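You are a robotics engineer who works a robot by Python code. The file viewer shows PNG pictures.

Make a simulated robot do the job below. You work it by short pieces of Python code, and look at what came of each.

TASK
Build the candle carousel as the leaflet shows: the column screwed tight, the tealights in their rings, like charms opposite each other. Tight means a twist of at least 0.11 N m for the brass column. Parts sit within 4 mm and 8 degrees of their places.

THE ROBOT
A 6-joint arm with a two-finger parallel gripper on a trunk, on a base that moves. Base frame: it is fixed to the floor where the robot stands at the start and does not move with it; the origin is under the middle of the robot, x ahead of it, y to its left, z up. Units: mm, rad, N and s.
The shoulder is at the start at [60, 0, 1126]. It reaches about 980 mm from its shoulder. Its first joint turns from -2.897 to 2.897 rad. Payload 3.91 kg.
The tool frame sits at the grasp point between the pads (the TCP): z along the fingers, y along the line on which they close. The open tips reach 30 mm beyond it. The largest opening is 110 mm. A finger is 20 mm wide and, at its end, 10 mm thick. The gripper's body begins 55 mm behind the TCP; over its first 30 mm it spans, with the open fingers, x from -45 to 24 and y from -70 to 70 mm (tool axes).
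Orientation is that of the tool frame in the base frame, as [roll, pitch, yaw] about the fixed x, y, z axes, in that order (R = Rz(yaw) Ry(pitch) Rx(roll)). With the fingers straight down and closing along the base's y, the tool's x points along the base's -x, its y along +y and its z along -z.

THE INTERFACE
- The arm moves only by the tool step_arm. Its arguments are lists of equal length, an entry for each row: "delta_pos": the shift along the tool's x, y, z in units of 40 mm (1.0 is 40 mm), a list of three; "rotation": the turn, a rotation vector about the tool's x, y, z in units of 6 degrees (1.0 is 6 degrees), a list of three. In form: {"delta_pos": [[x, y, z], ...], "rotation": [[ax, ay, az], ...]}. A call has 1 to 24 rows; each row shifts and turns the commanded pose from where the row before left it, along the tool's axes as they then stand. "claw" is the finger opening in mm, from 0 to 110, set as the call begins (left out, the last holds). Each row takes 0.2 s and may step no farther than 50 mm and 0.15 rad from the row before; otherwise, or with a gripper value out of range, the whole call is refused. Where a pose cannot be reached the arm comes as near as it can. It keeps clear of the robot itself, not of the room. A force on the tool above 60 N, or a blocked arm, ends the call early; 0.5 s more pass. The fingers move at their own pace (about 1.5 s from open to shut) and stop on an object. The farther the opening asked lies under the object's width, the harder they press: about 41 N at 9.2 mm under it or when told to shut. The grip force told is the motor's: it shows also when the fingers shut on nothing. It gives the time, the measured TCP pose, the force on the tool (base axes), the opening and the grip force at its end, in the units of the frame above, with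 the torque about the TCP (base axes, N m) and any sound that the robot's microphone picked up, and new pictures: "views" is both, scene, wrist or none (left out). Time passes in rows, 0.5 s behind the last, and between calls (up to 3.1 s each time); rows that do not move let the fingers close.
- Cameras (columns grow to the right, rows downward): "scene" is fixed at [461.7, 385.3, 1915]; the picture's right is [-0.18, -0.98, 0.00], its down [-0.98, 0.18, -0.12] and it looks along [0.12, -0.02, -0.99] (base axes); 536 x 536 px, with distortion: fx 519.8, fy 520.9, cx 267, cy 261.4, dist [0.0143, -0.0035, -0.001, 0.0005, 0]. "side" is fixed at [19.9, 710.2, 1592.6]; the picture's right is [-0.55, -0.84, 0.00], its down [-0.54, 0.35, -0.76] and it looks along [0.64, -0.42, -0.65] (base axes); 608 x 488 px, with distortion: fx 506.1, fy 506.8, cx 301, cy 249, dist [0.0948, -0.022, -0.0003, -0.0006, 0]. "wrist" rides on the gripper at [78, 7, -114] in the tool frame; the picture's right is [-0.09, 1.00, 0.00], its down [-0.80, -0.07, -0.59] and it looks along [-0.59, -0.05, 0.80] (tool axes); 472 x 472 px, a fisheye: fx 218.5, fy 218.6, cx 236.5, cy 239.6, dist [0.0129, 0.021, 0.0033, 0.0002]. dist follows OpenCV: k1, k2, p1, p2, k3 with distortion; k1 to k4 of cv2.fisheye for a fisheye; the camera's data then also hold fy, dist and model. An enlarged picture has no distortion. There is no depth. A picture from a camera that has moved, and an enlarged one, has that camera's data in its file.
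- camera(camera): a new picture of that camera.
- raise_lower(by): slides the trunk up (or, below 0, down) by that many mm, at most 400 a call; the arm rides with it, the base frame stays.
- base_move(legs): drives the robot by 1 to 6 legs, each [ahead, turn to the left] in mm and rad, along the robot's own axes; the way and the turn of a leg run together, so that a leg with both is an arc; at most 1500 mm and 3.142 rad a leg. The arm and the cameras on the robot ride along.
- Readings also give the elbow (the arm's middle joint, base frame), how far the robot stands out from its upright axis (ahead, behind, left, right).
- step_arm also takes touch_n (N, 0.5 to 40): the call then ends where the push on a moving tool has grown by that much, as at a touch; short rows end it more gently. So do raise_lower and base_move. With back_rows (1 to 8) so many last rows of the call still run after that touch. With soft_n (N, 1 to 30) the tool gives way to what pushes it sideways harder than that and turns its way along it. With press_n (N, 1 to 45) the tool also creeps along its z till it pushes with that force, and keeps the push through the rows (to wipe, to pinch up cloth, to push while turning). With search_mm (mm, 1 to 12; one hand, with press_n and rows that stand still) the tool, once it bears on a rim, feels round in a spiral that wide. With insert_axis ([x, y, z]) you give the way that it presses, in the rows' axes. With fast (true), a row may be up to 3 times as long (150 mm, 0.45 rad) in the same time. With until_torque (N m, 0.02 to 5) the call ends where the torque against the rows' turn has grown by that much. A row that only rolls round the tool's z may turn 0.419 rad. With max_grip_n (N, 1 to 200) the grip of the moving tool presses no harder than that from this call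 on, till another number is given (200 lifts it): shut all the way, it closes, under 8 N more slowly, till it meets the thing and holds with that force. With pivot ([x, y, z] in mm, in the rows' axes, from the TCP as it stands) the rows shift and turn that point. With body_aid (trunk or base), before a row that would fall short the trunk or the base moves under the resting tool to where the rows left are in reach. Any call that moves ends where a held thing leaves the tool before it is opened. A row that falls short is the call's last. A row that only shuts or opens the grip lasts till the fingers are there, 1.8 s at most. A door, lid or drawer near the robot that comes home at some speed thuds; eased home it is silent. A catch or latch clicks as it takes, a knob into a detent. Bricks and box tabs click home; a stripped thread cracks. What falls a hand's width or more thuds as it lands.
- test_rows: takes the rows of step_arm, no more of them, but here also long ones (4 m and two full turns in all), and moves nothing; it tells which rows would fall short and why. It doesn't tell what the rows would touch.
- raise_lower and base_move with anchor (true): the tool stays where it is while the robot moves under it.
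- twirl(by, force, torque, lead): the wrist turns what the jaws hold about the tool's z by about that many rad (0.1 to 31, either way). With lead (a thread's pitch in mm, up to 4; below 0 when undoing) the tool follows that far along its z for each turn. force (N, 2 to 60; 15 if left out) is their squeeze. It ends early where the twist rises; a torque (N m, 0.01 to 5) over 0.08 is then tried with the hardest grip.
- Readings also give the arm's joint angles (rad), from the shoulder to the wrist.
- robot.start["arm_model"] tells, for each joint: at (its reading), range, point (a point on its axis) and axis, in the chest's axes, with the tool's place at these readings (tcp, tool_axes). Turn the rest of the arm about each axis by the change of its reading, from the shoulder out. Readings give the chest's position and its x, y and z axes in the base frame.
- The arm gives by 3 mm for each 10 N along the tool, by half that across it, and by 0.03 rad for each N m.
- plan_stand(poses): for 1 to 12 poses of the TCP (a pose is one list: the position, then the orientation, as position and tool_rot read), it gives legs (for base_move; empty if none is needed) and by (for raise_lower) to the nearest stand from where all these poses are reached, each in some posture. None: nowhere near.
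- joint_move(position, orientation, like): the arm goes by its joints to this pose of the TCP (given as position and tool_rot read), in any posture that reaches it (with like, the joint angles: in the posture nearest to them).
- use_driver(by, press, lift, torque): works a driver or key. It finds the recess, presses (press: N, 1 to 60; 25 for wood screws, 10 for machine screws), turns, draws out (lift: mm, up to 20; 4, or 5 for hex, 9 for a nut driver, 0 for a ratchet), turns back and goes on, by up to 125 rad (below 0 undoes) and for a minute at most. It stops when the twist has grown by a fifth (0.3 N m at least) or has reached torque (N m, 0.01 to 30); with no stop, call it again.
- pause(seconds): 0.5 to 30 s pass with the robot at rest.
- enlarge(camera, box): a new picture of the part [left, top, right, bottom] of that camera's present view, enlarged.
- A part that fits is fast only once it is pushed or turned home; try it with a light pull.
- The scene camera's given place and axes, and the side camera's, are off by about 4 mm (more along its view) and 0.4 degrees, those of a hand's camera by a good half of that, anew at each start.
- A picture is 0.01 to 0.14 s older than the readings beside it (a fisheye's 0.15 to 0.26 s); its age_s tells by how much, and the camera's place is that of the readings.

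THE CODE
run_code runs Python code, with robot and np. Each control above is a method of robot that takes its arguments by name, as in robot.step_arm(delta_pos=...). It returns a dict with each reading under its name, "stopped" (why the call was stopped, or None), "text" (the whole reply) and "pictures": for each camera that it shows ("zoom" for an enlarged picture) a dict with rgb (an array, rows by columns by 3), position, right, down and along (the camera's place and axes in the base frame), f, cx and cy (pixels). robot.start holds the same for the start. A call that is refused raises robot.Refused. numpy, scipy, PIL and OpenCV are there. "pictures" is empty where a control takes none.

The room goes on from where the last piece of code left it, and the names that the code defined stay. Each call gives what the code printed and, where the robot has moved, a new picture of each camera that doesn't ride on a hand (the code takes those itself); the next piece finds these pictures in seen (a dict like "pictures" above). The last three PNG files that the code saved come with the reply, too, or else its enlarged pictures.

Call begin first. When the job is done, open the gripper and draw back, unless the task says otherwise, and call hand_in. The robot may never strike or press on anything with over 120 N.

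Request:
begin()

```text
The code runs in /workdir/runs/start0.
t: 0.0
position: [486.2, -105.9, 1165.2]
tool_rot: [-3.141, -0.001, -3.141]
force: [0.0, 0.2, -0.5]
torque: [0.0, -0.01, 0.03]
opening: 109.9
finger_force: 0.1
joint angles: [0.241, 0.15, 0.0, 1.925, 0.0, 1.066, -0.241]
elbow: [154.2, -20.8, 1515.6]
trunk travel left (down, up): [-551.0, 59.0]
robot x, y, heading: [-1.0, -1.5, -0.004]
stands out: [537.0, 260.0, 274.0, 263.0]
chest position: [-0.4, 0.7, 1126.8]
chest axes: [[1.0, 0.0, -0.0001], [0.0, 1.0, 0.0], [0.0001, 0.0, 1.0]]
at 0 s; pictures: scene, side
```

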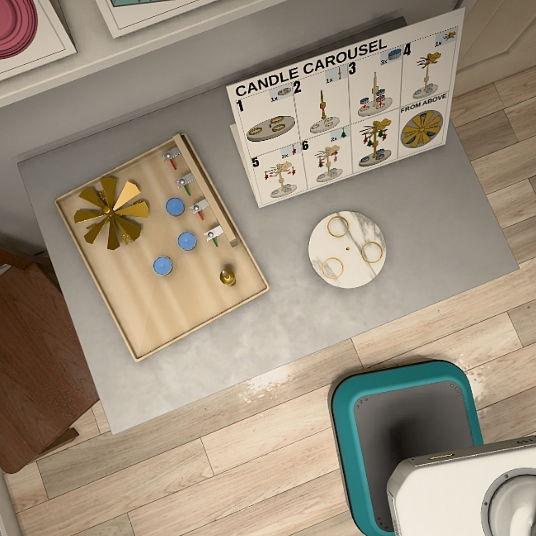

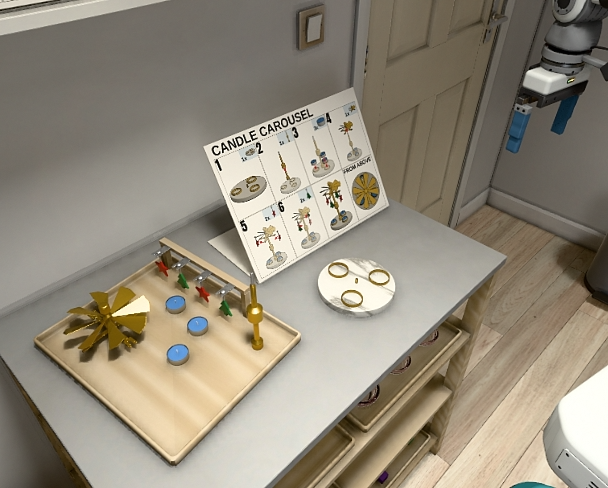

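```python
from PIL import Image
def save(p,name,scale=1):
    im=Image.fromarray(p['rgb'])
    if scale!=1: im=im.resize((int(im.width*scale),int(im.height*scale)),Image.LANCZOS)
    im.save(name)
r=robot.enlarge(camera='scene',box=[220,0,480,215]); save(r['pictures']['zoom'],'a.png')
print({k:v for k,v in r['pictures']['zoom'].items() if k!='rgb'}, r['pictures']['zoom']['rgb'].shape)
r=robot.enlarge(camera='side',box=[195,80,400,285]); save(r['pictures']['zoom'],'b.png')
r=robot.enlarge(camera='side',box=[30,220,310,470]); save(r['pictures']['zoom'],'c.png')
print(robot.start.keys()); print(robot.start['arm_model'])
```

```text
{'position': array([ 461.7,  385.3, 1915. ]), 'right': array([-0.1794, -0.9838,  0.    ]), 'down': array([-0.9766,  0.1781, -0.1202]), 'along': array([ 0.1183, -0.0216, -0.9927]), 'f': 1074.3, 'cx': 97.0, 'cy': 571.5, 'age_s': 0.026} (536, 536, 3)
dict_keys(['stopped', 'text', 't', 'position', 'tool_rot', 'force', 'torque', 'opening', 'finger_force', 'joint angles', 'elbow', 'trunk travel left (down, up)', 'robot x, y, heading', 'stands out', 'chest position', 'chest axes', 'pictures', 'arm_model'])
{'at': [0.24173, 0.14923, 0.0, 1.92527, 0.0, 1.06692, -0.24173], 'range': [[-2.86234, 2.86234], [-1.46608, 2.05949], [0.0, 0.0], [0.03491, 2.56563], [-2.86234, 2.86234], [-2.00713, 2.00713], [-3.00197, 3.00197]], 'point': [[59.9, 0.0, -159.8], [59.9, 0.0, 0.2], [77.2, -4.3, 118.8], [153.9, -23.2, 390.1], [272.3, -52.4, 366.1], [486.3, -105.1, 244.6], [486.3, -105.1, 174.6]], 'axis': [[0.0001, 0.0, -1.0], [0.2393, 0.9709, 0.0], [0.0, 0.0, 0.0], [0.2393, 0.9709, 0.0], [0.8503, -0.2096, -0.4827], [0.2393, 0.9709, 0.0], [0.0001, 0.0, -1.0]], 'slides': [False, False, False, False, False, False, False], 'tcp': [486.3, -105.1, 39.6], 'tool_axes': [[-1.0, -0.0001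, -0.0001], [-0.0001, 1.0, 0.0], [0.0001, 0.0, -1.0]]}
at 0 s; pictures: a.png, b.png, c.png
```

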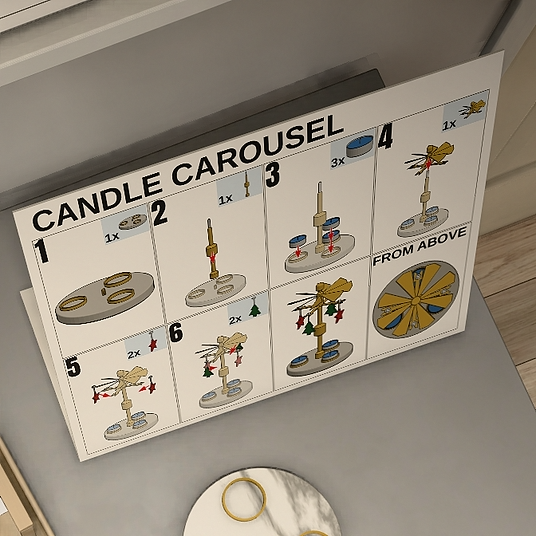

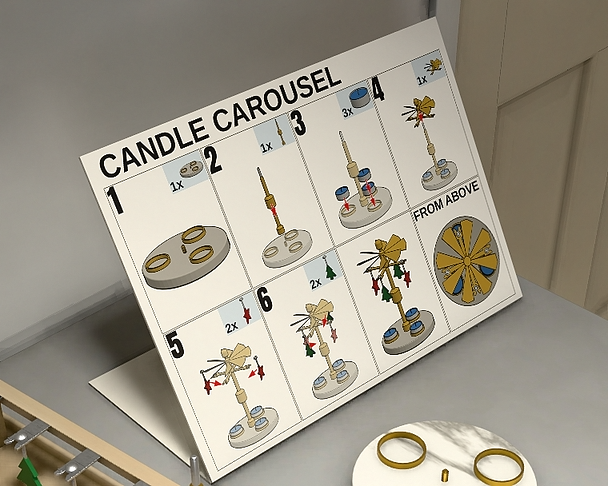

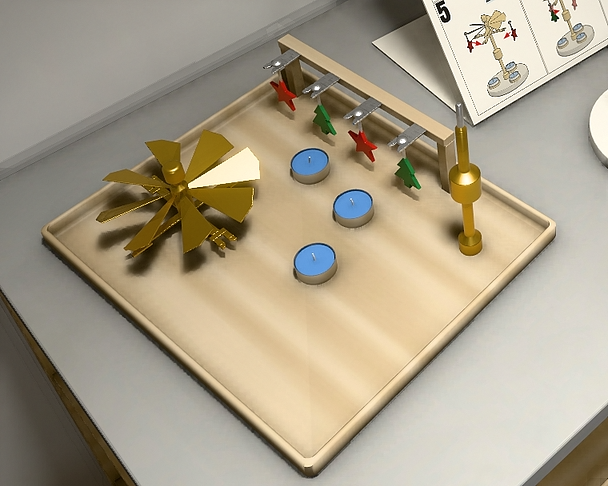

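```python
r=robot.enlarge(camera='scene',box=[245,110,355,210]); save(r['pictures']['zoom'],'a.png',1.6)
r=robot.enlarge(camera='scene',box=[350,85,455,180]); save(r['pictures']['zoom'],'b.png',1.6)
r=robot.enlarge(camera='scene',box=[350,20,465,125]); save(r['pictures']['zoom'],'c.png',1.6)
```

```text
at 0 s; pictures: a.png, b.png, c.png
```

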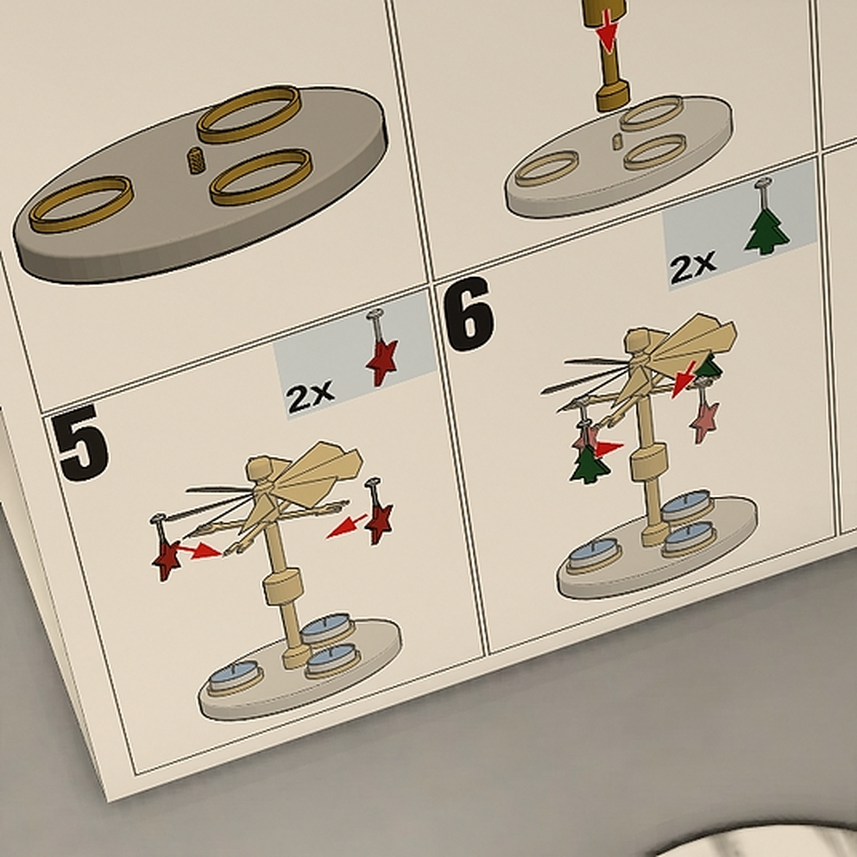

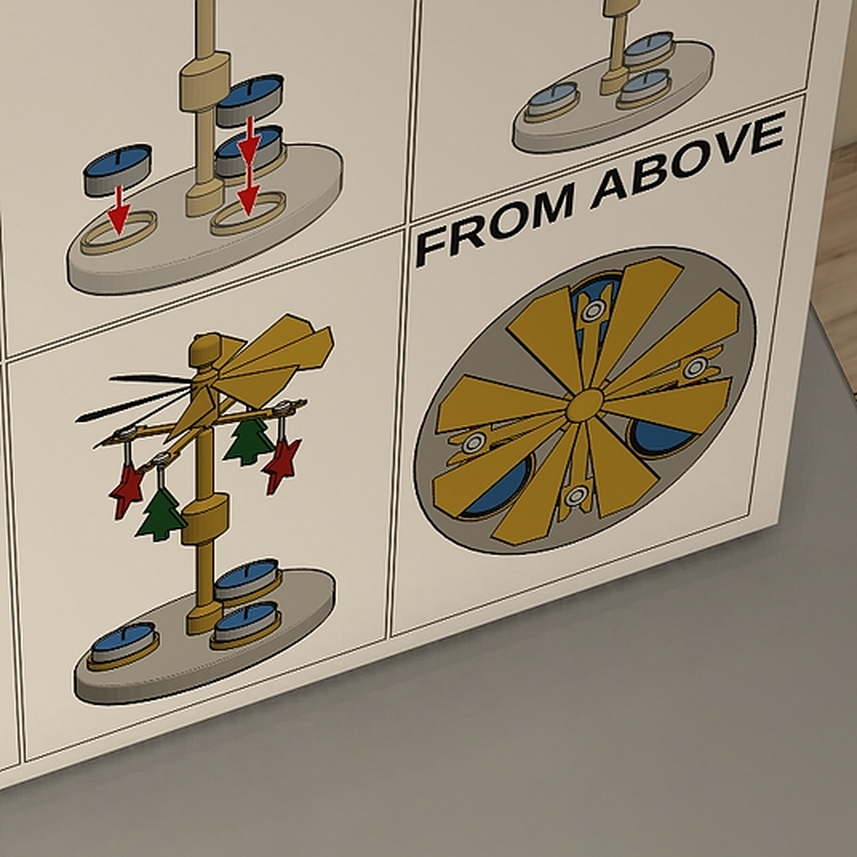

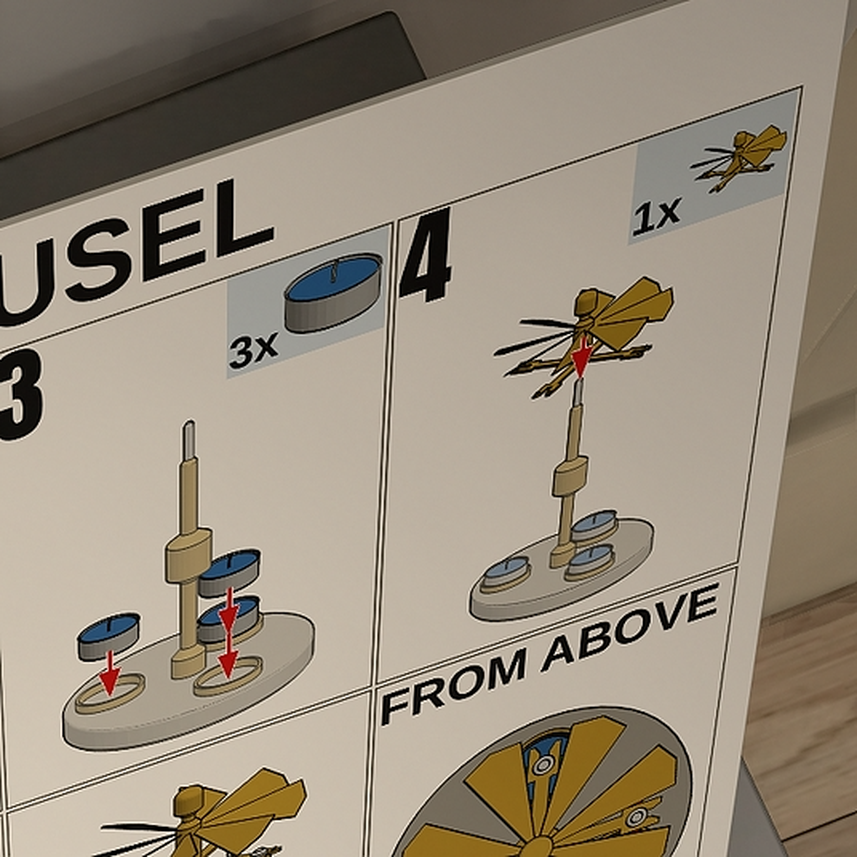

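```python
r=robot.enlarge(camera='side',box=[55,275,160,375]); save(r['pictures']['zoom'],'a.png',1.5)
r=robot.enlarge(camera='side',box=[145,230,275,360]); save(r['pictures']['zoom'],'b.png',1.5)
r=robot.enlarge(camera='scene',box=[150,130,260,300]); save(r['pictures']['zoom'],'c.png',1.6)
```

```text
at 0 s; pictures: a.png, b.png, c.png
```

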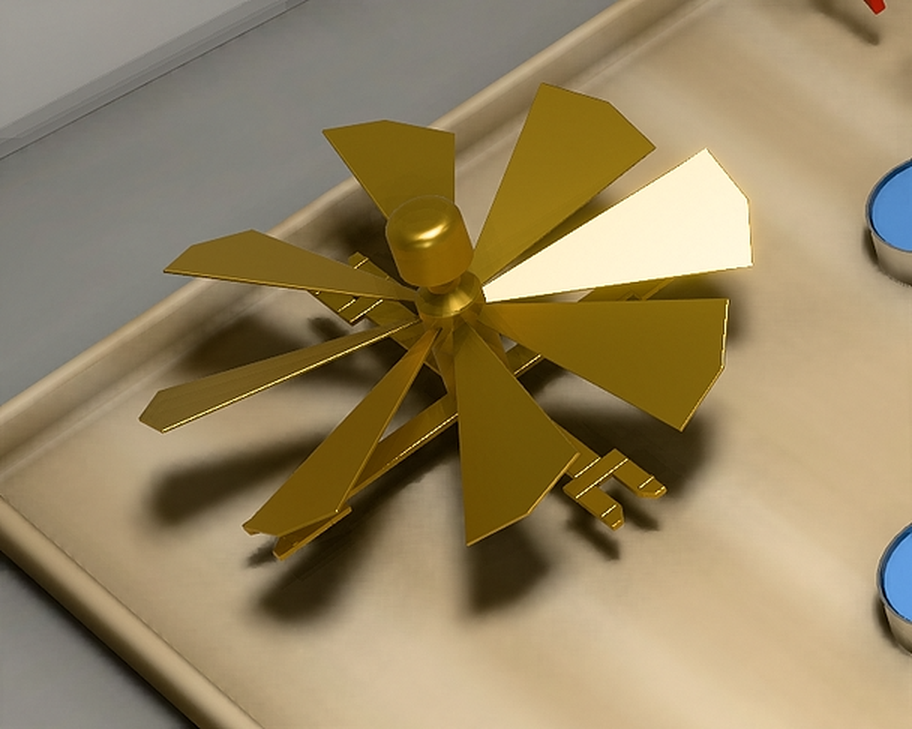

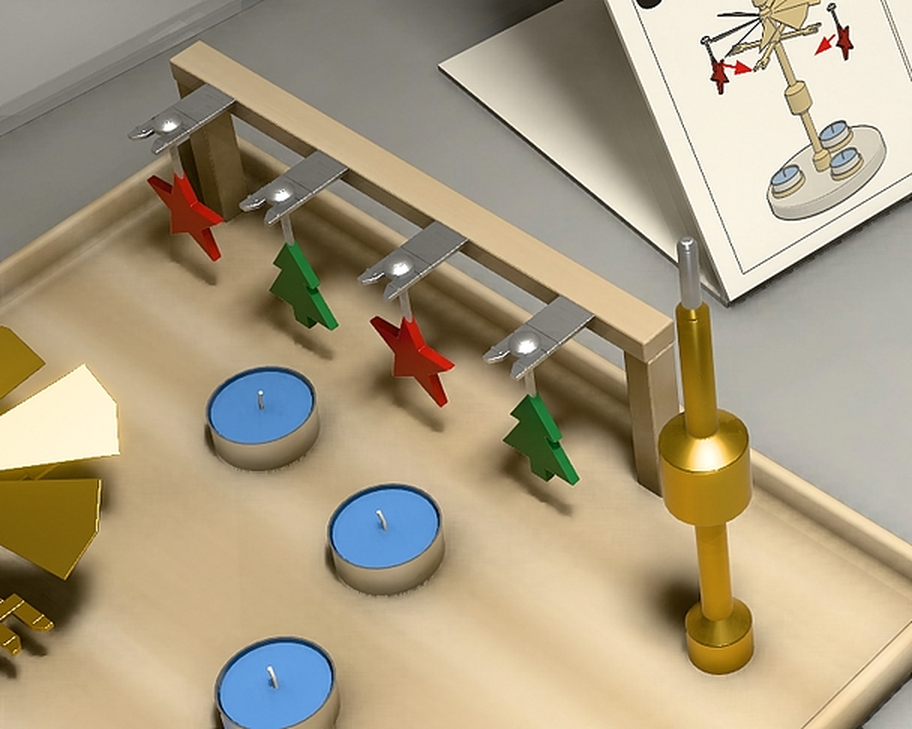

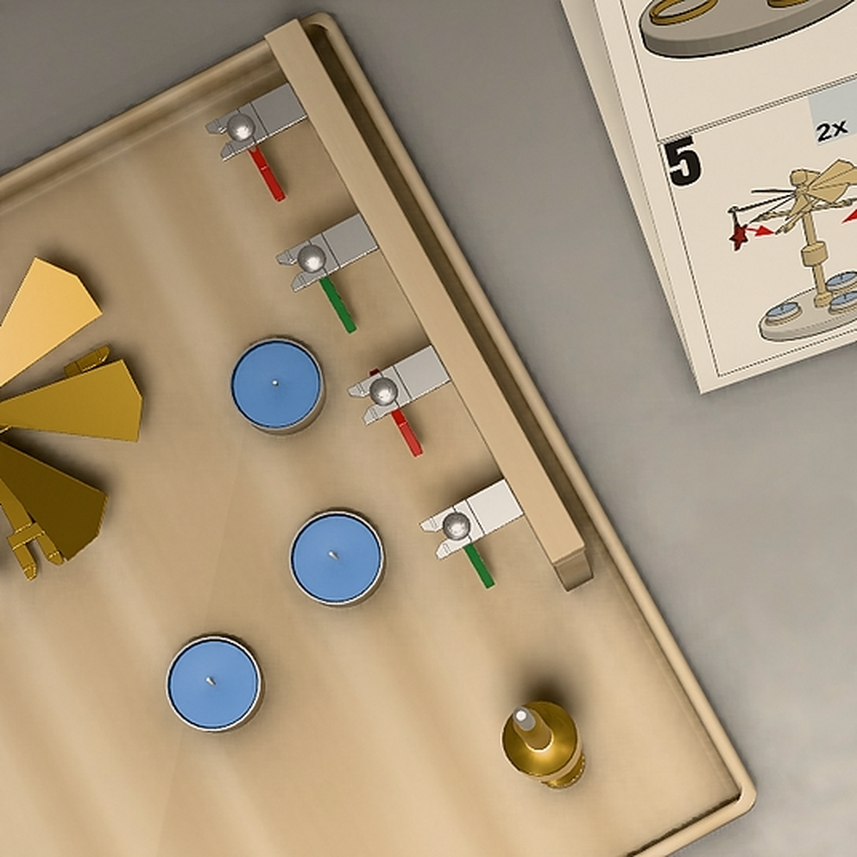

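```python
import cv2
from scipy.spatial.transform import Rotation as Rot
np.set_printoptions(precision=2,suppress=True)
def ray(p,u,v):
    f=p['f']; fy=p.get('fy',f)
    K=np.array([[f,0,p['cx']],[0,fy,p['cy']],[0,0,1.]])
    if 'dist' in p and p['dist'] is not None:
        d=np.array(p['dist'],float)
        pts=np.array([[[u,v]]],float)
        if len(d)==4: x,y=cv2.fisheye.undistortPoints(pts,K,d)[0,0]
        else: x,y=cv2.undistortPoints(pts,K,d)[0,0]
    else:
        x,y=(u-p['cx'])/f,(v-p['cy'])/fy
    d=np.array(p['along'])+x*np.array(p['right'])+y*np.array(p['down'])
    return np.array(p['position'],float),d/np.linalg.norm(d)
def proj(p,X):
    X=np.atleast_2d(np.array(X,float))-np.array(p['position'])
    c=np.stack([X@p['right'],X@p['down'],X@p['along']],1)
    f=p['f']; fy=p.get('fy',f)
    K=np.array([[f,0,p['cx']],[0,fy,p['cy']],[0,0,1.]])
    if 'dist' in p and p['dist'] is not None:
        d=np.array(p['dist'],float)
        if len(d)==4: o=cv2.fisheye.projectPoints(c[None],np.zeros(3),np.zeros(3),K,d)[0][0]
        else: o=cv2.projectPoints(c,np.zeros(3),np.zeros(3),K,d)[0][:,0]
    else: o=np.stack([c[:,0]/c[:,2]*f+p['cx'],c[:,1]/c[:,2]*fy+p['cy']],1)
    return o[0] if len(o)==1 else o
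def tri(*rays):
    A=np.zeros((3,3));b=np.zeros(3)
    for o,d in rays:
        M=np.eye(3)-np.outer(d,d);A+=M;b+=M@o
    X=np.linalg.solve(A,b)
    return X,[round(float(np.linalg.norm(np.cross(X-o,d))),2) for o,d in rays]
def onz(p,u,v,z):
    o,d=ray(p,u,v); return o+d*(z-o[2])/d[2]
def zoom(cam,box):
    return robot.enlarge(camera=cam,box=[int(round(b)) for b in box])['pictures']['zoom']
S0=robot.start['pictures']['scene'];D0=robot.start['pictures']['side']
print({k:v for k,v in S0.items() if k!='rgb'})
zs=zoom('scene',[150,130,260,300]); zd=zoom('side',[145,230,275,360])
pts={'coltip':((521,715),(687,241)),'star1':((241,128),(167,127)),'tree1':((311,259),(281,195)),'star2':((383,391),(400,268)),'tree2':((456,526),(525,344)),
't1':((275,383),(261,394)),'t2':((332,553),(379,513)),'t3':((209,679),(270,669))}
for k,(a,b) in pts.items():
    print(k,tri(ray(zs,a[0]/1.6,a[1]/1.6),ray(zd,b[0]/1.5,b[1]/1.5)))
zb1=zoom('scene',[300,200,396,296]); save(zb1,'a.png',1.5)
zb2=zoom('side',[310,245,405,325]); save(zb2,'b.png',1.5)
zr1=zoom('scene',[65,165,160,260]); save(zr1,'c.png',1.5)
```

```text
{'position': array([ 461.7,  385.3, 1915. ]), 'right': array([-0.18, -0.98,  0.  ]), 'down': array([-0.98,  0.18, -0.12]), 'along': array([ 0.12, -0.02, -0.99]), 'f': 519.8, 'cx': 267.0, 'cy': 261.4, 'fy': 520.9, 'dist': array([ 0.01, -0.  , -0.  ,  0.  ,  0.  ]), 'model': 'radial', 'age_s': 0.026}
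coltip (array([ 563.71,  444.61, 1035.49]), [2.44, 2.44])
star1 (array([820.27, 520.06, 930.22]), [3.13, 3.13])
tree1 (array([763.58, 501.15, 931.  ]), [2.6, 2.6])
star2 (array([707.61, 482.28, 930.71]), [2.47, 2.47])
tree2 (array([651.04, 463.61, 931.61]), [2.64, 2.64])
t1 (array([732.57, 530.4 , 875.75]), [3.01, 3.01])
t2 (array([660.06, 518.98, 875.15]), [2.98, 2.98])
t3 (array([618.59, 575.21, 875.42]), [2.89, 2.89])
at 0 s; pictures: a.png, b.png, c.png
```

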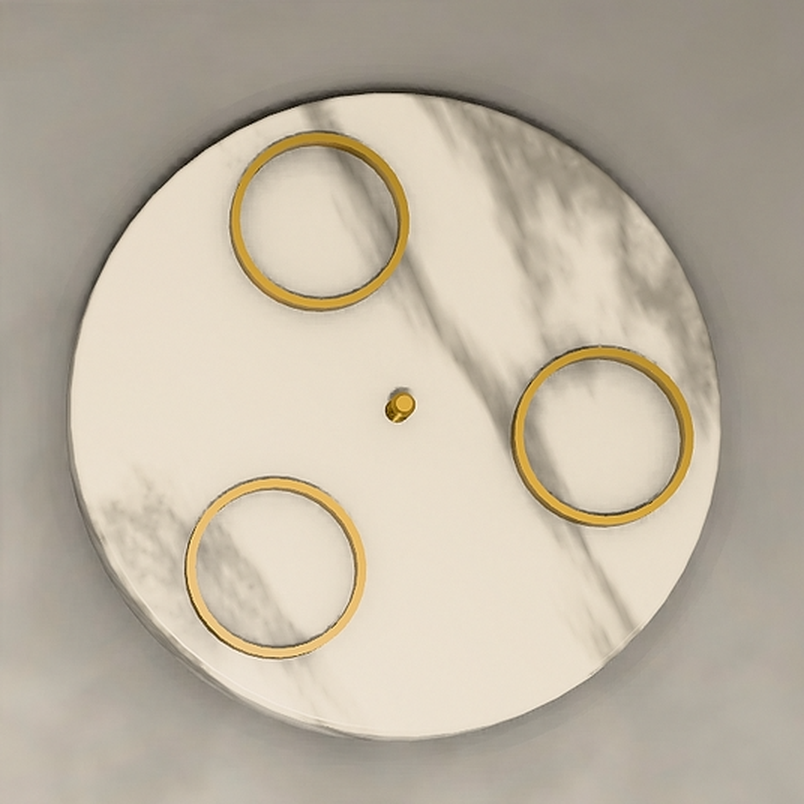

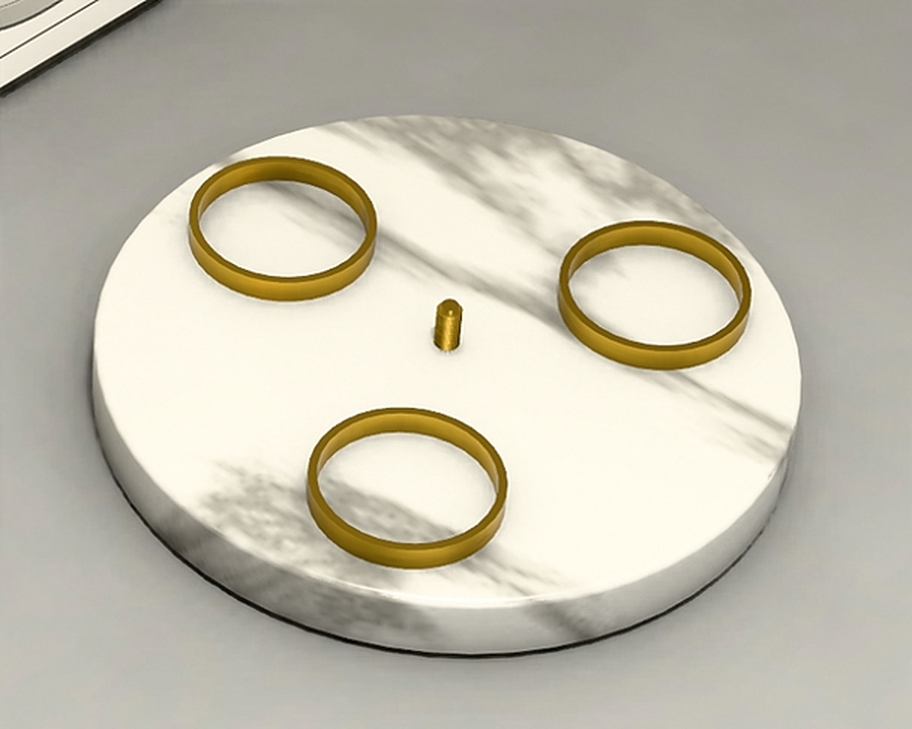

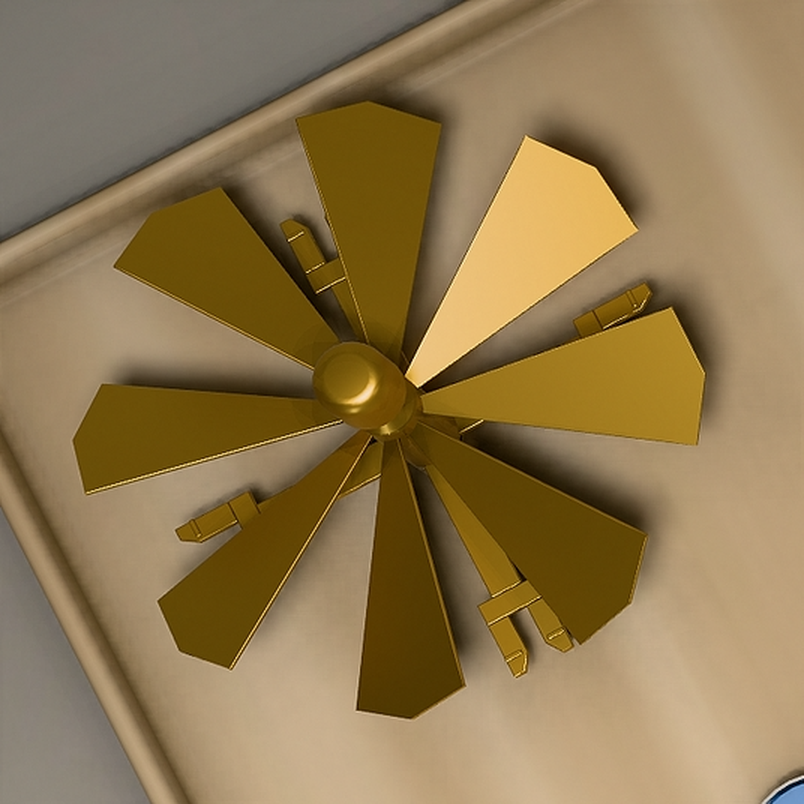

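```python
zr2=zoom('side',[55,275,160,375])
def T(p1,a,s1,p2,b,s2): return tri(ray(p1,a[0]/s1,a[1]/s1),ray(p2,b[0]/s2,b[1]/s2))
print('stud top',T(zb1,(404,403),1.5,zb2,(449,304),1.5))
print('ringA',T(zb1,(320,219),1.5,zb2,(283,219),1.5))
print('ringB',T(zb1,(603,435),1.5,zb2,(655,285),1.5))
print('ringC',T(zb1,(275,567),1.5,zb2,(407,479),1.5))
print('base c',T(zb1,(395,415),1.5,zb2,(447,345),1.5))
print('knob top',T(zr1,(347,378),1.5,zr2,(424,218),1.5))
print('fork tipL',T(zr1,(520,675),1.5,zr2,(617,526),1.5))
print('fork tipR',T(zr1,(566,650),1.5,zr2,(660,495),1.5))
print('blade',T(zr1,(597,167),1.5,zr2,(750,204),1.5),T(zr1,(527,136),1.5,zr2,(708,149),1.5),T(zr1,(638,231),1.5,zr2,(752,265),1.5))
print('col base',T(zs,(563,768),1.6,zd,(721,655),1.5))
for n,a,b in [('tray1',(137,360),(174,464)),('tray2',(269,289),(300,337)),('tray3',(55,200),(35,340)),('table1',(519,269),(507,255)),('leafTL',(226,85),(204,146)),('leafTR',(464,8),(353,87)),('leafBL',(259,208),(259,282)),('leafBR',(446,144),(389,207))]:
    print(n,T(S0,a,1,D0,b,1))
print(onz(S0,112,433,850),onz(S0,18,163,850))
print('rack',T(zs,(282,26),1.6,zd,(186,51),1.5),T(zs,(570,553),1.6,zd,(659,331),1.5))
```

```text
stud top (array([583.81, 199.58, 879.94]), [2.93, 2.93])
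ringA (array([632.34, 209.44, 873.51]), [2.79, 2.79])
ringB (array([568.16, 152.57, 873.8 ]), [2.68, 2.68])
ringC (array([550.98, 236.56, 873.1 ]), [2.71, 2.71])
base c (array([582.6 , 200.17, 868.53]), [2.85, 2.85])
knob top (array([733.54, 652.92, 933.86]), [2.57, 2.57])
fork tipL (array([671.53, 639.52, 872.5 ]), [3.03, 3.03])
fork tipR (array([675.5 , 627.63, 872.24]), [2.8, 2.8])
blade (array([784.1 , 587.04, 861.49]), [16.92, 16.92]) (array([785.46, 595.28, 886.83]), [18.94, 18.94]) (array([774.63, 587.69, 844.67]), [11.54, 11.54])
col base (array([561.14, 444.69, 852.96]), [3.96, 3.96])
tray1 (array([440.02, 656.62, 854.52]), [2.04, 2.04])
tray2 (array([533.02, 370.96, 859.63]), [3.05, 3.05])
tray3 (array([792.07, 772.99, 862.24]), [2.65, 2.65])
table1 (array([ 481.86, -138.74,  856.  ]), [2.62, 2.62])
leafTL (array([ 852.58,  383.06, 1111.83]), [1.59, 1.59])
leafTR (array([ 909.85,  -22.11, 1115.39]), [1.88, 1.88])
leafBL (array([701.57, 361.73, 860.34]), [3.59, 3.59])
leafBR (array([768.5 , -52.25, 849.29]), [3.72, 3.72])
[307.31 725.73 850.  ] [887.18 840.58 850.  ]
rack (array([858.13, 498.04, 929.61]), [3.16, 3.16]) (array([633.57, 423.19, 930.03]), [2.97, 2.97])
at 0 s; pictures: 016_zoom.png
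```

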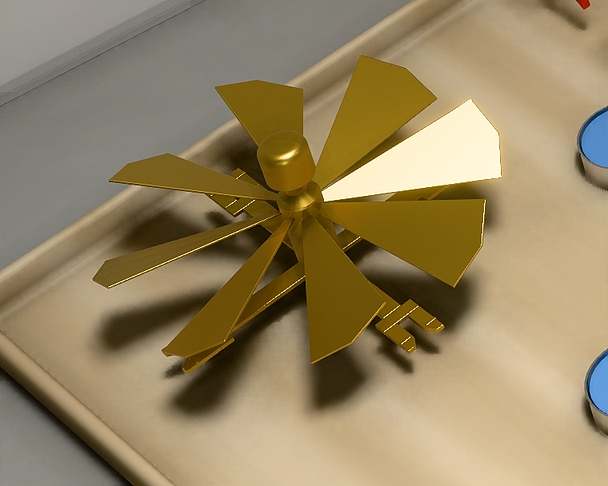

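```python
r=robot.camera(camera='wrist'); W=r['pictures']['wrist']; save(W,'a.png',1.7)
print({k:v for k,v in W.items() if k!='rgb'})
print(r['text'])
for z in (200,300,400): print(z,onz(S0,400,365,z),onz(S0,332,400,z),onz(S0,470,390,z))
z=zoom('side',[490,30,608,165]); save(z,'b.png',1.4)
z=zoom('side',[150,240,215,305]); save(z,'c.png',1.4)
```

```text
{'position': array([ 408.4,  -98.3, 1278.8]), 'right': array([ 0.09,  1.  , -0.  ]), 'down': array([ 0.8 , -0.07,  0.59]), 'along': array([ 0.59, -0.05, -0.81]), 'f': 218.5, 'cx': 236.5, 'cy': 239.6, 'fy': 218.6, 'dist': array([0.01, 0.02, 0.  , 0.  ]), 'model': 'fisheye', 'age_s': 0.258}
taken
200 [256.54 -15.44 200.  ] [187.49 222.76 200.  ] [ 139.29 -219.89  200.  ]
300 [268.5    7.92 300.  ] [203.47 232.23 300.  ] [ 158.09 -184.6   300.  ]
400 [280.46  31.29 400.  ] [219.46 241.71 400.  ] [ 176.89 -149.31  400.  ]
at 0 s; pictures: a.png, b.png, c.png
```

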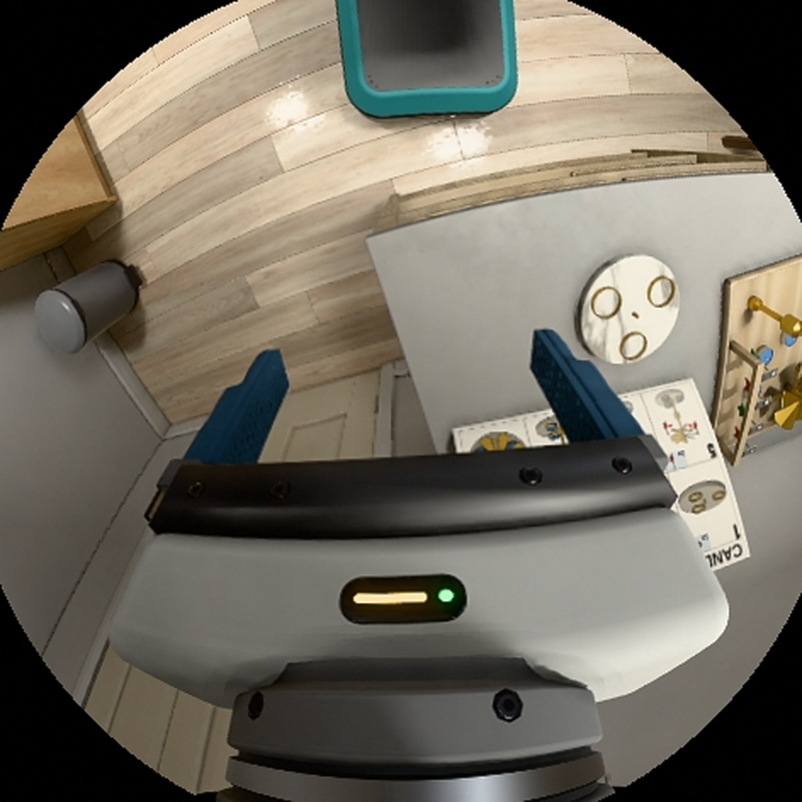

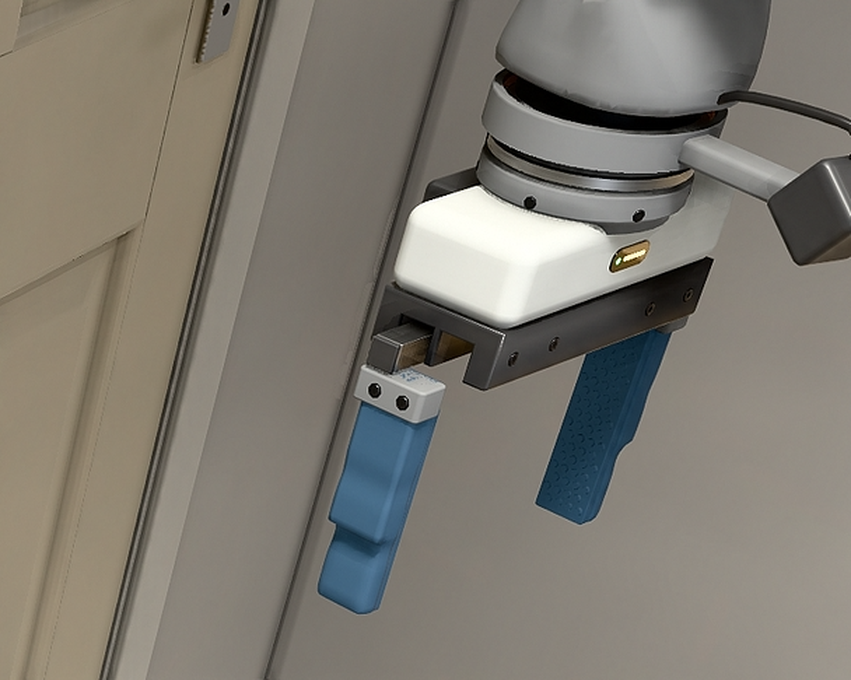

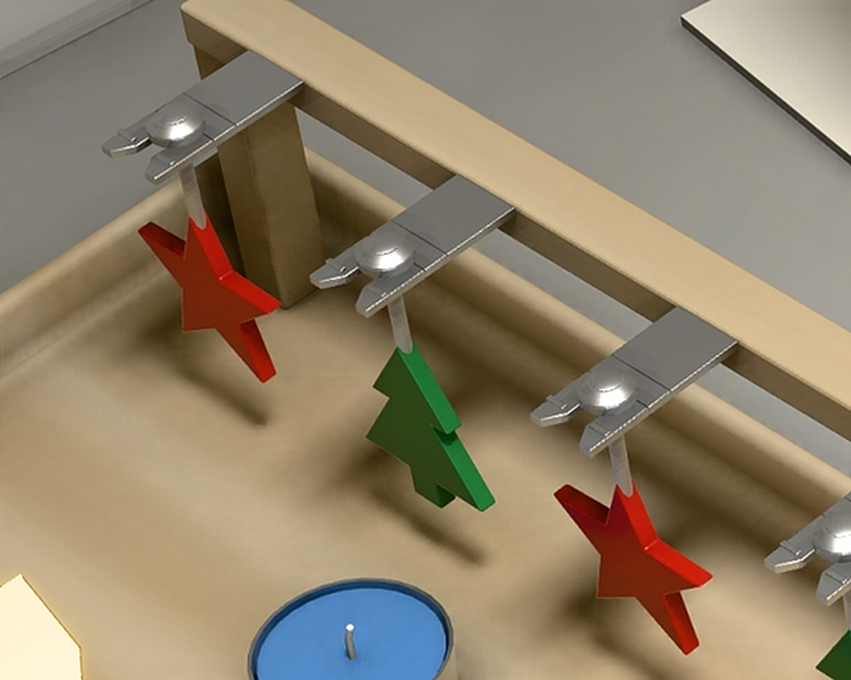

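```python
def brief(r):
    print('t',r['t'],'stop',r['stopped'],'p',np.array(r['position']),'rot',np.round(r['tool_rot'],3).tolist(),'F',r['force'],'T',r['torque'],'op',r['opening'],'ff',r['finger_force'])
r=robot.base_move(legs=[[0,1.6],[408,0],[0,-1.4]])
print(r['text'])
```

```text
t: 11.1
position: [472.0, 430.8, 1165.7]
tool_rot: [3.14, 0.002, -2.896]
force: [-0.4, 0.0, -1.1]
torque: [-0.02, 0.0, 0.0]
opening: 109.9
finger_force: 0.0
joint angles: [0.243, 0.148, 0.0, 1.925, 0.003, 1.066, -0.246]
elbow: [129.8, 428.5, 1517.0]
trunk travel left (down, up): [-551.0, 59.0]
robot x, y, heading: [-20.1, 416.0, 0.244]
stands out: [537.0, 260.0, 274.0, 263.0]
chest position: [-25.2, 415.0, 1126.3]
chest axes: [[0.9705, 0.2412, 0.0], [-0.2412, 0.9705, 0.0], [0.0, 0.0, 1.0]]
at 11 s; pictures: scene, side
```

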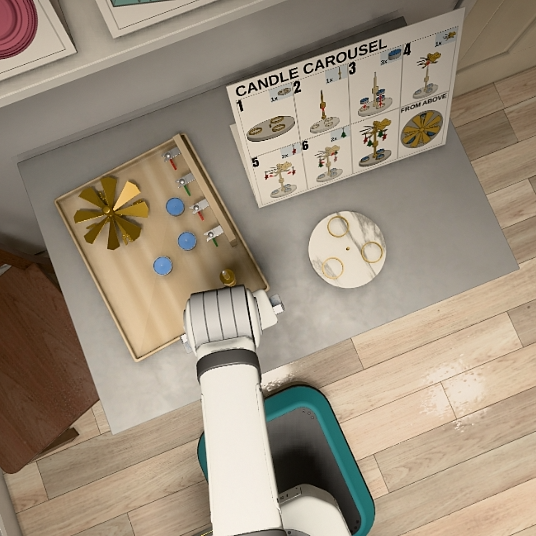

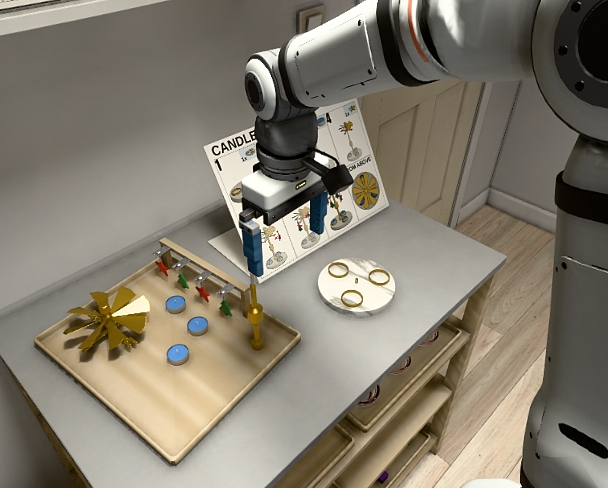

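```python
r=robot.base_move(legs=[[55,-0.03]]); brief(r); print(r['robot x, y, heading'])
ST={'r':r}
def Rm(r): return Rot.from_euler('xyz',r['tool_rot']).as_matrix()
def cur(): return np.array(ST['r']['position'],float),Rm(ST['r'])
CMD={}
def sync(): CMD['p'],CMD['R']=cur()
sync()
def Rdown(yaw):  # yaw 0: tool x = -X, y=+Y
    return Rot.from_euler('z',yaw).as_matrix()@np.diag([-1.,1,-1])
def rows(p0,R0,p1,R1,step=30,astep=0.12,n=None,ease=True):
    rv=Rot.from_matrix(R0.T@R1).as_rotvec()
    k=1.5 if ease else 1
    if n is None: n=max(1,int(np.ceil(k*np.linalg.norm(p1-p0)/step)),int(np.ceil(k*np.linalg.norm(rv)/astep)))
    s=np.linspace(0,1,n+1)
    if ease: s=3*s**2-2*s**3
    D=[];A=[]
    for i in range(n):
        Ri=R0@Rot.from_rotvec(rv*s[i]).as_matrix()
        D.append((Ri.T@(p1-p0)*(s[i+1]-s[i])/40).tolist()); A.append((rv*(s[i+1]-s[i])/np.radians(6)).tolist())
    return D,A
def go(p=None,R=None,step=35,astep=0.13,n=None,ease=True,hold=0,quiet=False,**kw):
    p0,R0=CMD['p'],CMD['R']
    p1=p0.copy() if p is None else np.array(p,float); R1=R0.copy() if R is None else R
    D,A=rows(p0,R0,p1,R1,step,astep,n,ease)
    D+=[[0,0,0]]*hold;A+=[[0,0,0]]*hold
    for i in range(0,len(D),24):
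        r=robot.step_arm(delta_pos=D[i:i+24],rotation=A[i:i+24],**kw); ST['r']=r
        if r['stopped']:
            sync(); brief(r); return r
    CMD['p'],CMD['R']=p1,R1
    if not quiet: brief(r)
    return r
def rel(d,**kw): return go(CMD['p']+np.array(d,float),**kw)
def test(p,R):
    D,A=rows(CMD['p'],CMD['R'],np.array(p,float),R,n=12,ease=False)
    return robot.test_rows(delta_pos=D,rotation=A)['text']
def claw(w,n=3,**kw):
    r=robot.step_arm(delta_pos=[[0,0,0]]*n,rotation=[[0,0,0]]*n,claw=w,**kw); ST['r']=r; brief(r); return r
def wcam(): return robot.camera(camera='wrist')['pictures']['wrist']
def err():
    p,R=cur(); return p-CMD['p'],Rot.from_matrix(R@CMD['R'].T).as_rotvec()*1000
go([600,445,1165],Rdown(0.2)); print(err())
W=wcam(); save(W,'a.png',1.7)
print(proj(W,[563.7,444.6,1035.5]),proj(W,[583.8,199.6,880]))
```

```text
t 12.3 stop None p [ 526.2  428.  1165.9] rot [3.14, 0.0, -2.925] F [-0.2, 0.2, -0.3] T [-0.01, 0.02, 0.0] op 109.9 ff 0.2
[29.1, 425.6, 0.216]
t 13.6 stop None p [ 599.   445.4 1163.9] rot [3.141, 0.0, -2.942] F [0.4, -0.3, -0.2] T [0.06, -0.01, 0.01] op 109.9 ff 0.0
(array([-1. ,  0.4, -1.1]), array([ 0.58,  0.12, -0.41]))
[240.2  138.83] [110.21 130.93]
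at 14 s; pictures: scene, side, a.png
```

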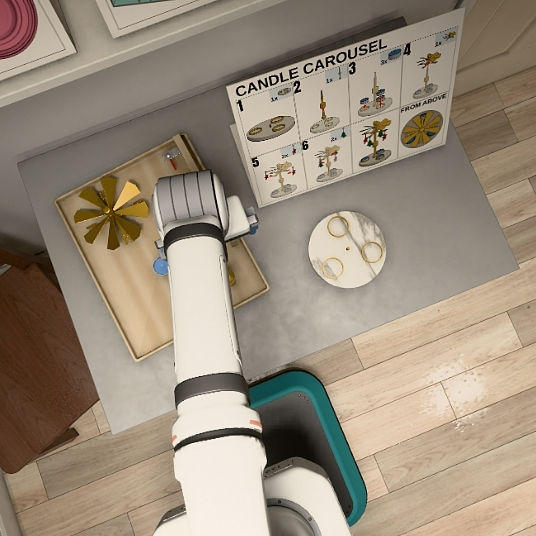

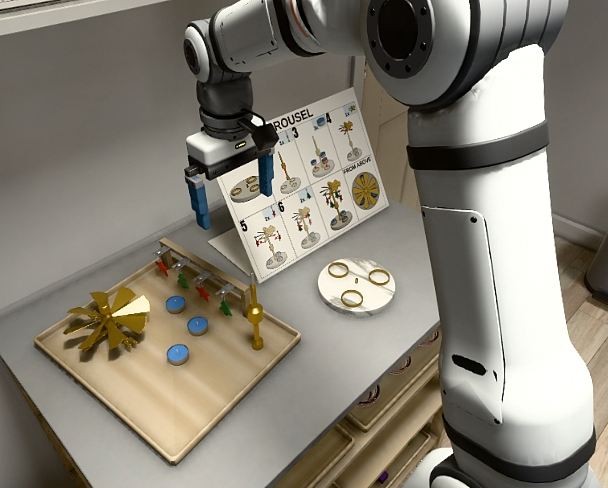

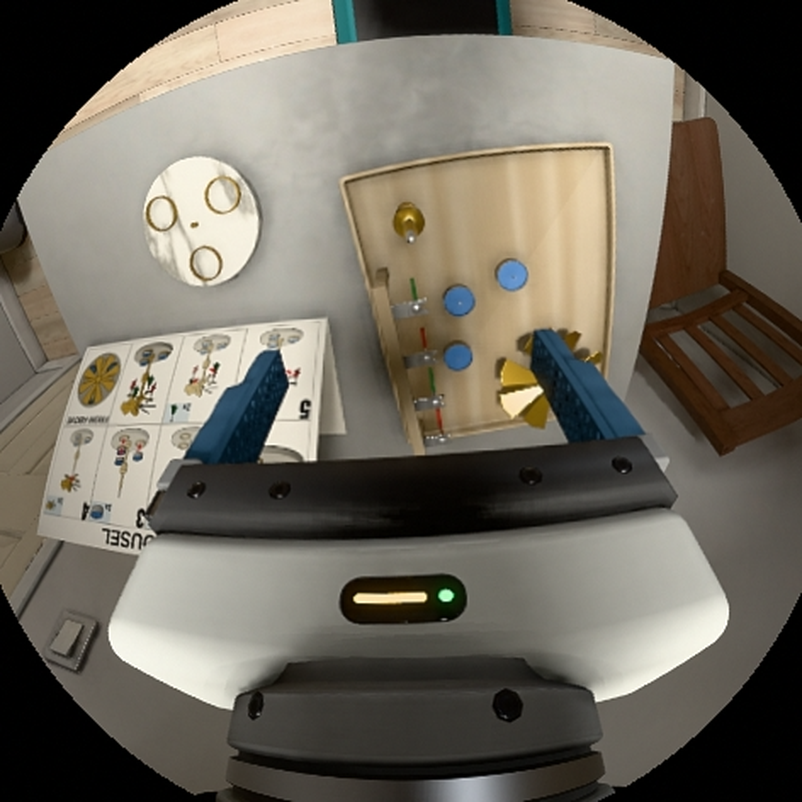

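```python
def wz(X,half=40,W=None):
    W=W or wcam(); u,v=proj(W,X)
    if not(half<u<472-half and half<v<472-half): return None
    z=zoom('wrist',[u-half,v-half,u+half,v+half]); z['tp'],z['tR']=cur(); return z
TL=[np.array([732.6,530.4,868.]),np.array([660.1,519.,868.]),np.array([618.6,575.2,868.])]
CAL=[]
def grab():
    W=wcam(); out=[]
    for i,X in enumerate(TL):
        z=wz(X,40,W)
        if z is not None: CAL.append((i,z)); out.append(z['rgb'])
    return out
ims=[]
ims+=grab()
go([670,570,1120])
for yaw,z in [(0.2,1010),(1.4,1010),(2.7,1010),(0.2,1060),(-1.1,1010),(-2.2,1010)]:
    go([670,570,z],Rdown(yaw),hold=2); ims+=grab()
def sheet(ims,name,cols=6,s=200):
    rws=(len(ims)+cols-1)//cols
    S=Image.new('RGB',(cols*s,rws*s))
    for i,a in enumerate(ims): S.paste(Image.fromarray(a).resize((s,s),Image.LANCZOS),((i%cols)*s,(i//cols)*s))
    S.save(name)
sheet(ims,'a.png')
print({k:v for k,v in CAL[-1][1].items() if k!='rgb'})
```

```text
t 15.6 stop None p [ 669.8  569.3 1118.4] rot [3.141, 0.0, -2.942] F [-0.6, -0.8, -1.1] T [0.01, -0.01, 0.02] op 109.9 ff 0.1
t 17.1 stop None p [ 668.4  569.2 1010.7] rot [3.141, 0.0, -2.942] F [-0.4, 0.2, -0.3] T [0.01, 0.0, 0.0] op 109.9 ff 0.0
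t 20.4 stop None p [ 669.4  568.4 1009. ] rot [3.138, 0.001, -1.741] F [0.1, 0.4, -0.1] T [0.0, 0.01, -0.01] op 109.9 ff 0.1
t 24.1 stop None p [ 669.1  568.6 1010.6] rot [-3.138, -0.001, -0.445] F [-0.3, 0.3, 0.5] T [-0.04, 0.01, 0.02] op 109.9 ff 0.0
t 30.8 stop None p [ 669.4  570.2 1060.9] rot [3.141, 0.002, -2.94] F [-0.4, -0.4, 0.2] T [-0.02, -0.03, 0.0] op 109.9 ff 0.0
t 34.3 stop None p [ 670.5  570.6 1009.5] rot [-3.139, -0.001, 2.04] F [0.3, 1.0, -0.4] T [-0.01, -0.01, 0.0] op 109.9 ff 0.1
t 37.8 stop None p [ 668.   569.8 1010. ] rot [3.139, 0.001, 0.942] F [0.9, 0.7, 0.7] T [-0.02, -0.01, 0.02] op 109.9 ff 0.1
{'position': array([ 719.8,  629.9, 1124.1]), 'right': array([ 0.75, -0.66,  0.  ]), 'down': array([-0.53, -0.61,  0.6 ]), 'along': array([-0.39, -0.45, -0.8 ]), 'f': 1154.2, 'cx': 425.7, 'cy': 538.3, 'age_s': 0.238, 'tp': array([ 668. ,  569.8, 1010. ]), 'tR': array([[ 0.59,  0.81,  0.  ],
       [ 0.81, -0.59, -0.  ],
       [-0.  ,  0.  , -1.  ]])}
at 38 s; pictures: scene, side, a.png
```

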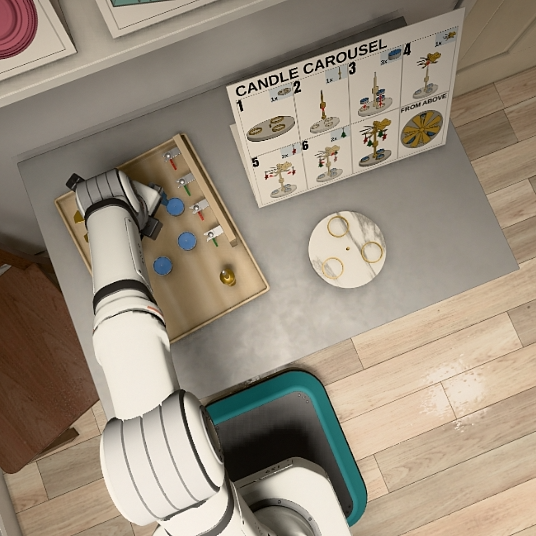

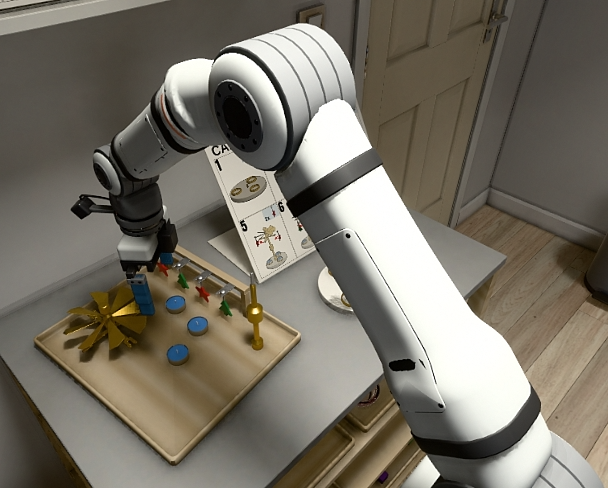

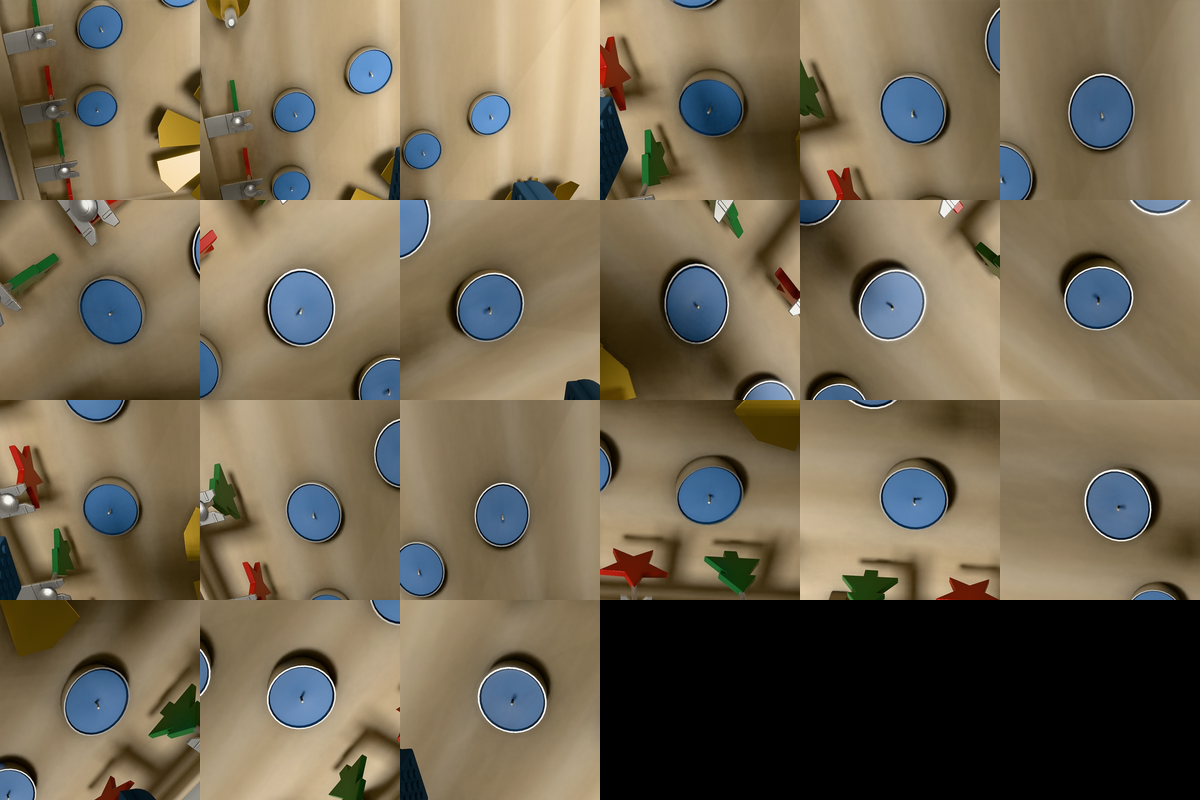

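```python
def Rtilt(az,th):
    a=np.array([np.cos(az),np.sin(az),0]);Z=np.array([0,0,1.])
    z=a*np.cos(th)-Z*np.sin(th); x=a*np.sin(th)+Z*np.cos(th)
    return np.stack([x,np.cross(z,x),z],1)
AZ=np.arctan2(-0.949,0.316)
go([670,570,1040],Rdown(0.2),quiet=True)
go([660,590,1040],Rdown(1.89))
print(test([660,590,1000],Rtilt(AZ,np.radians(40))))
print(test([820,535,900],Rtilt(AZ,np.radians(35))))
print(test([650,480,900],Rtilt(AZ,np.radians(35))))
```

```text
t 48.6 stop None p [ 659.7  589.3 1040.7] rot [3.135, -0.001, -1.253] F [0.0, 1.4, -1.0] T [0.0, -0.02, 0.02] op 109.9 ff 0.0
every row is in reach
every row is in reach
every row is in reach
at 49 s; pictures: scene, side
```

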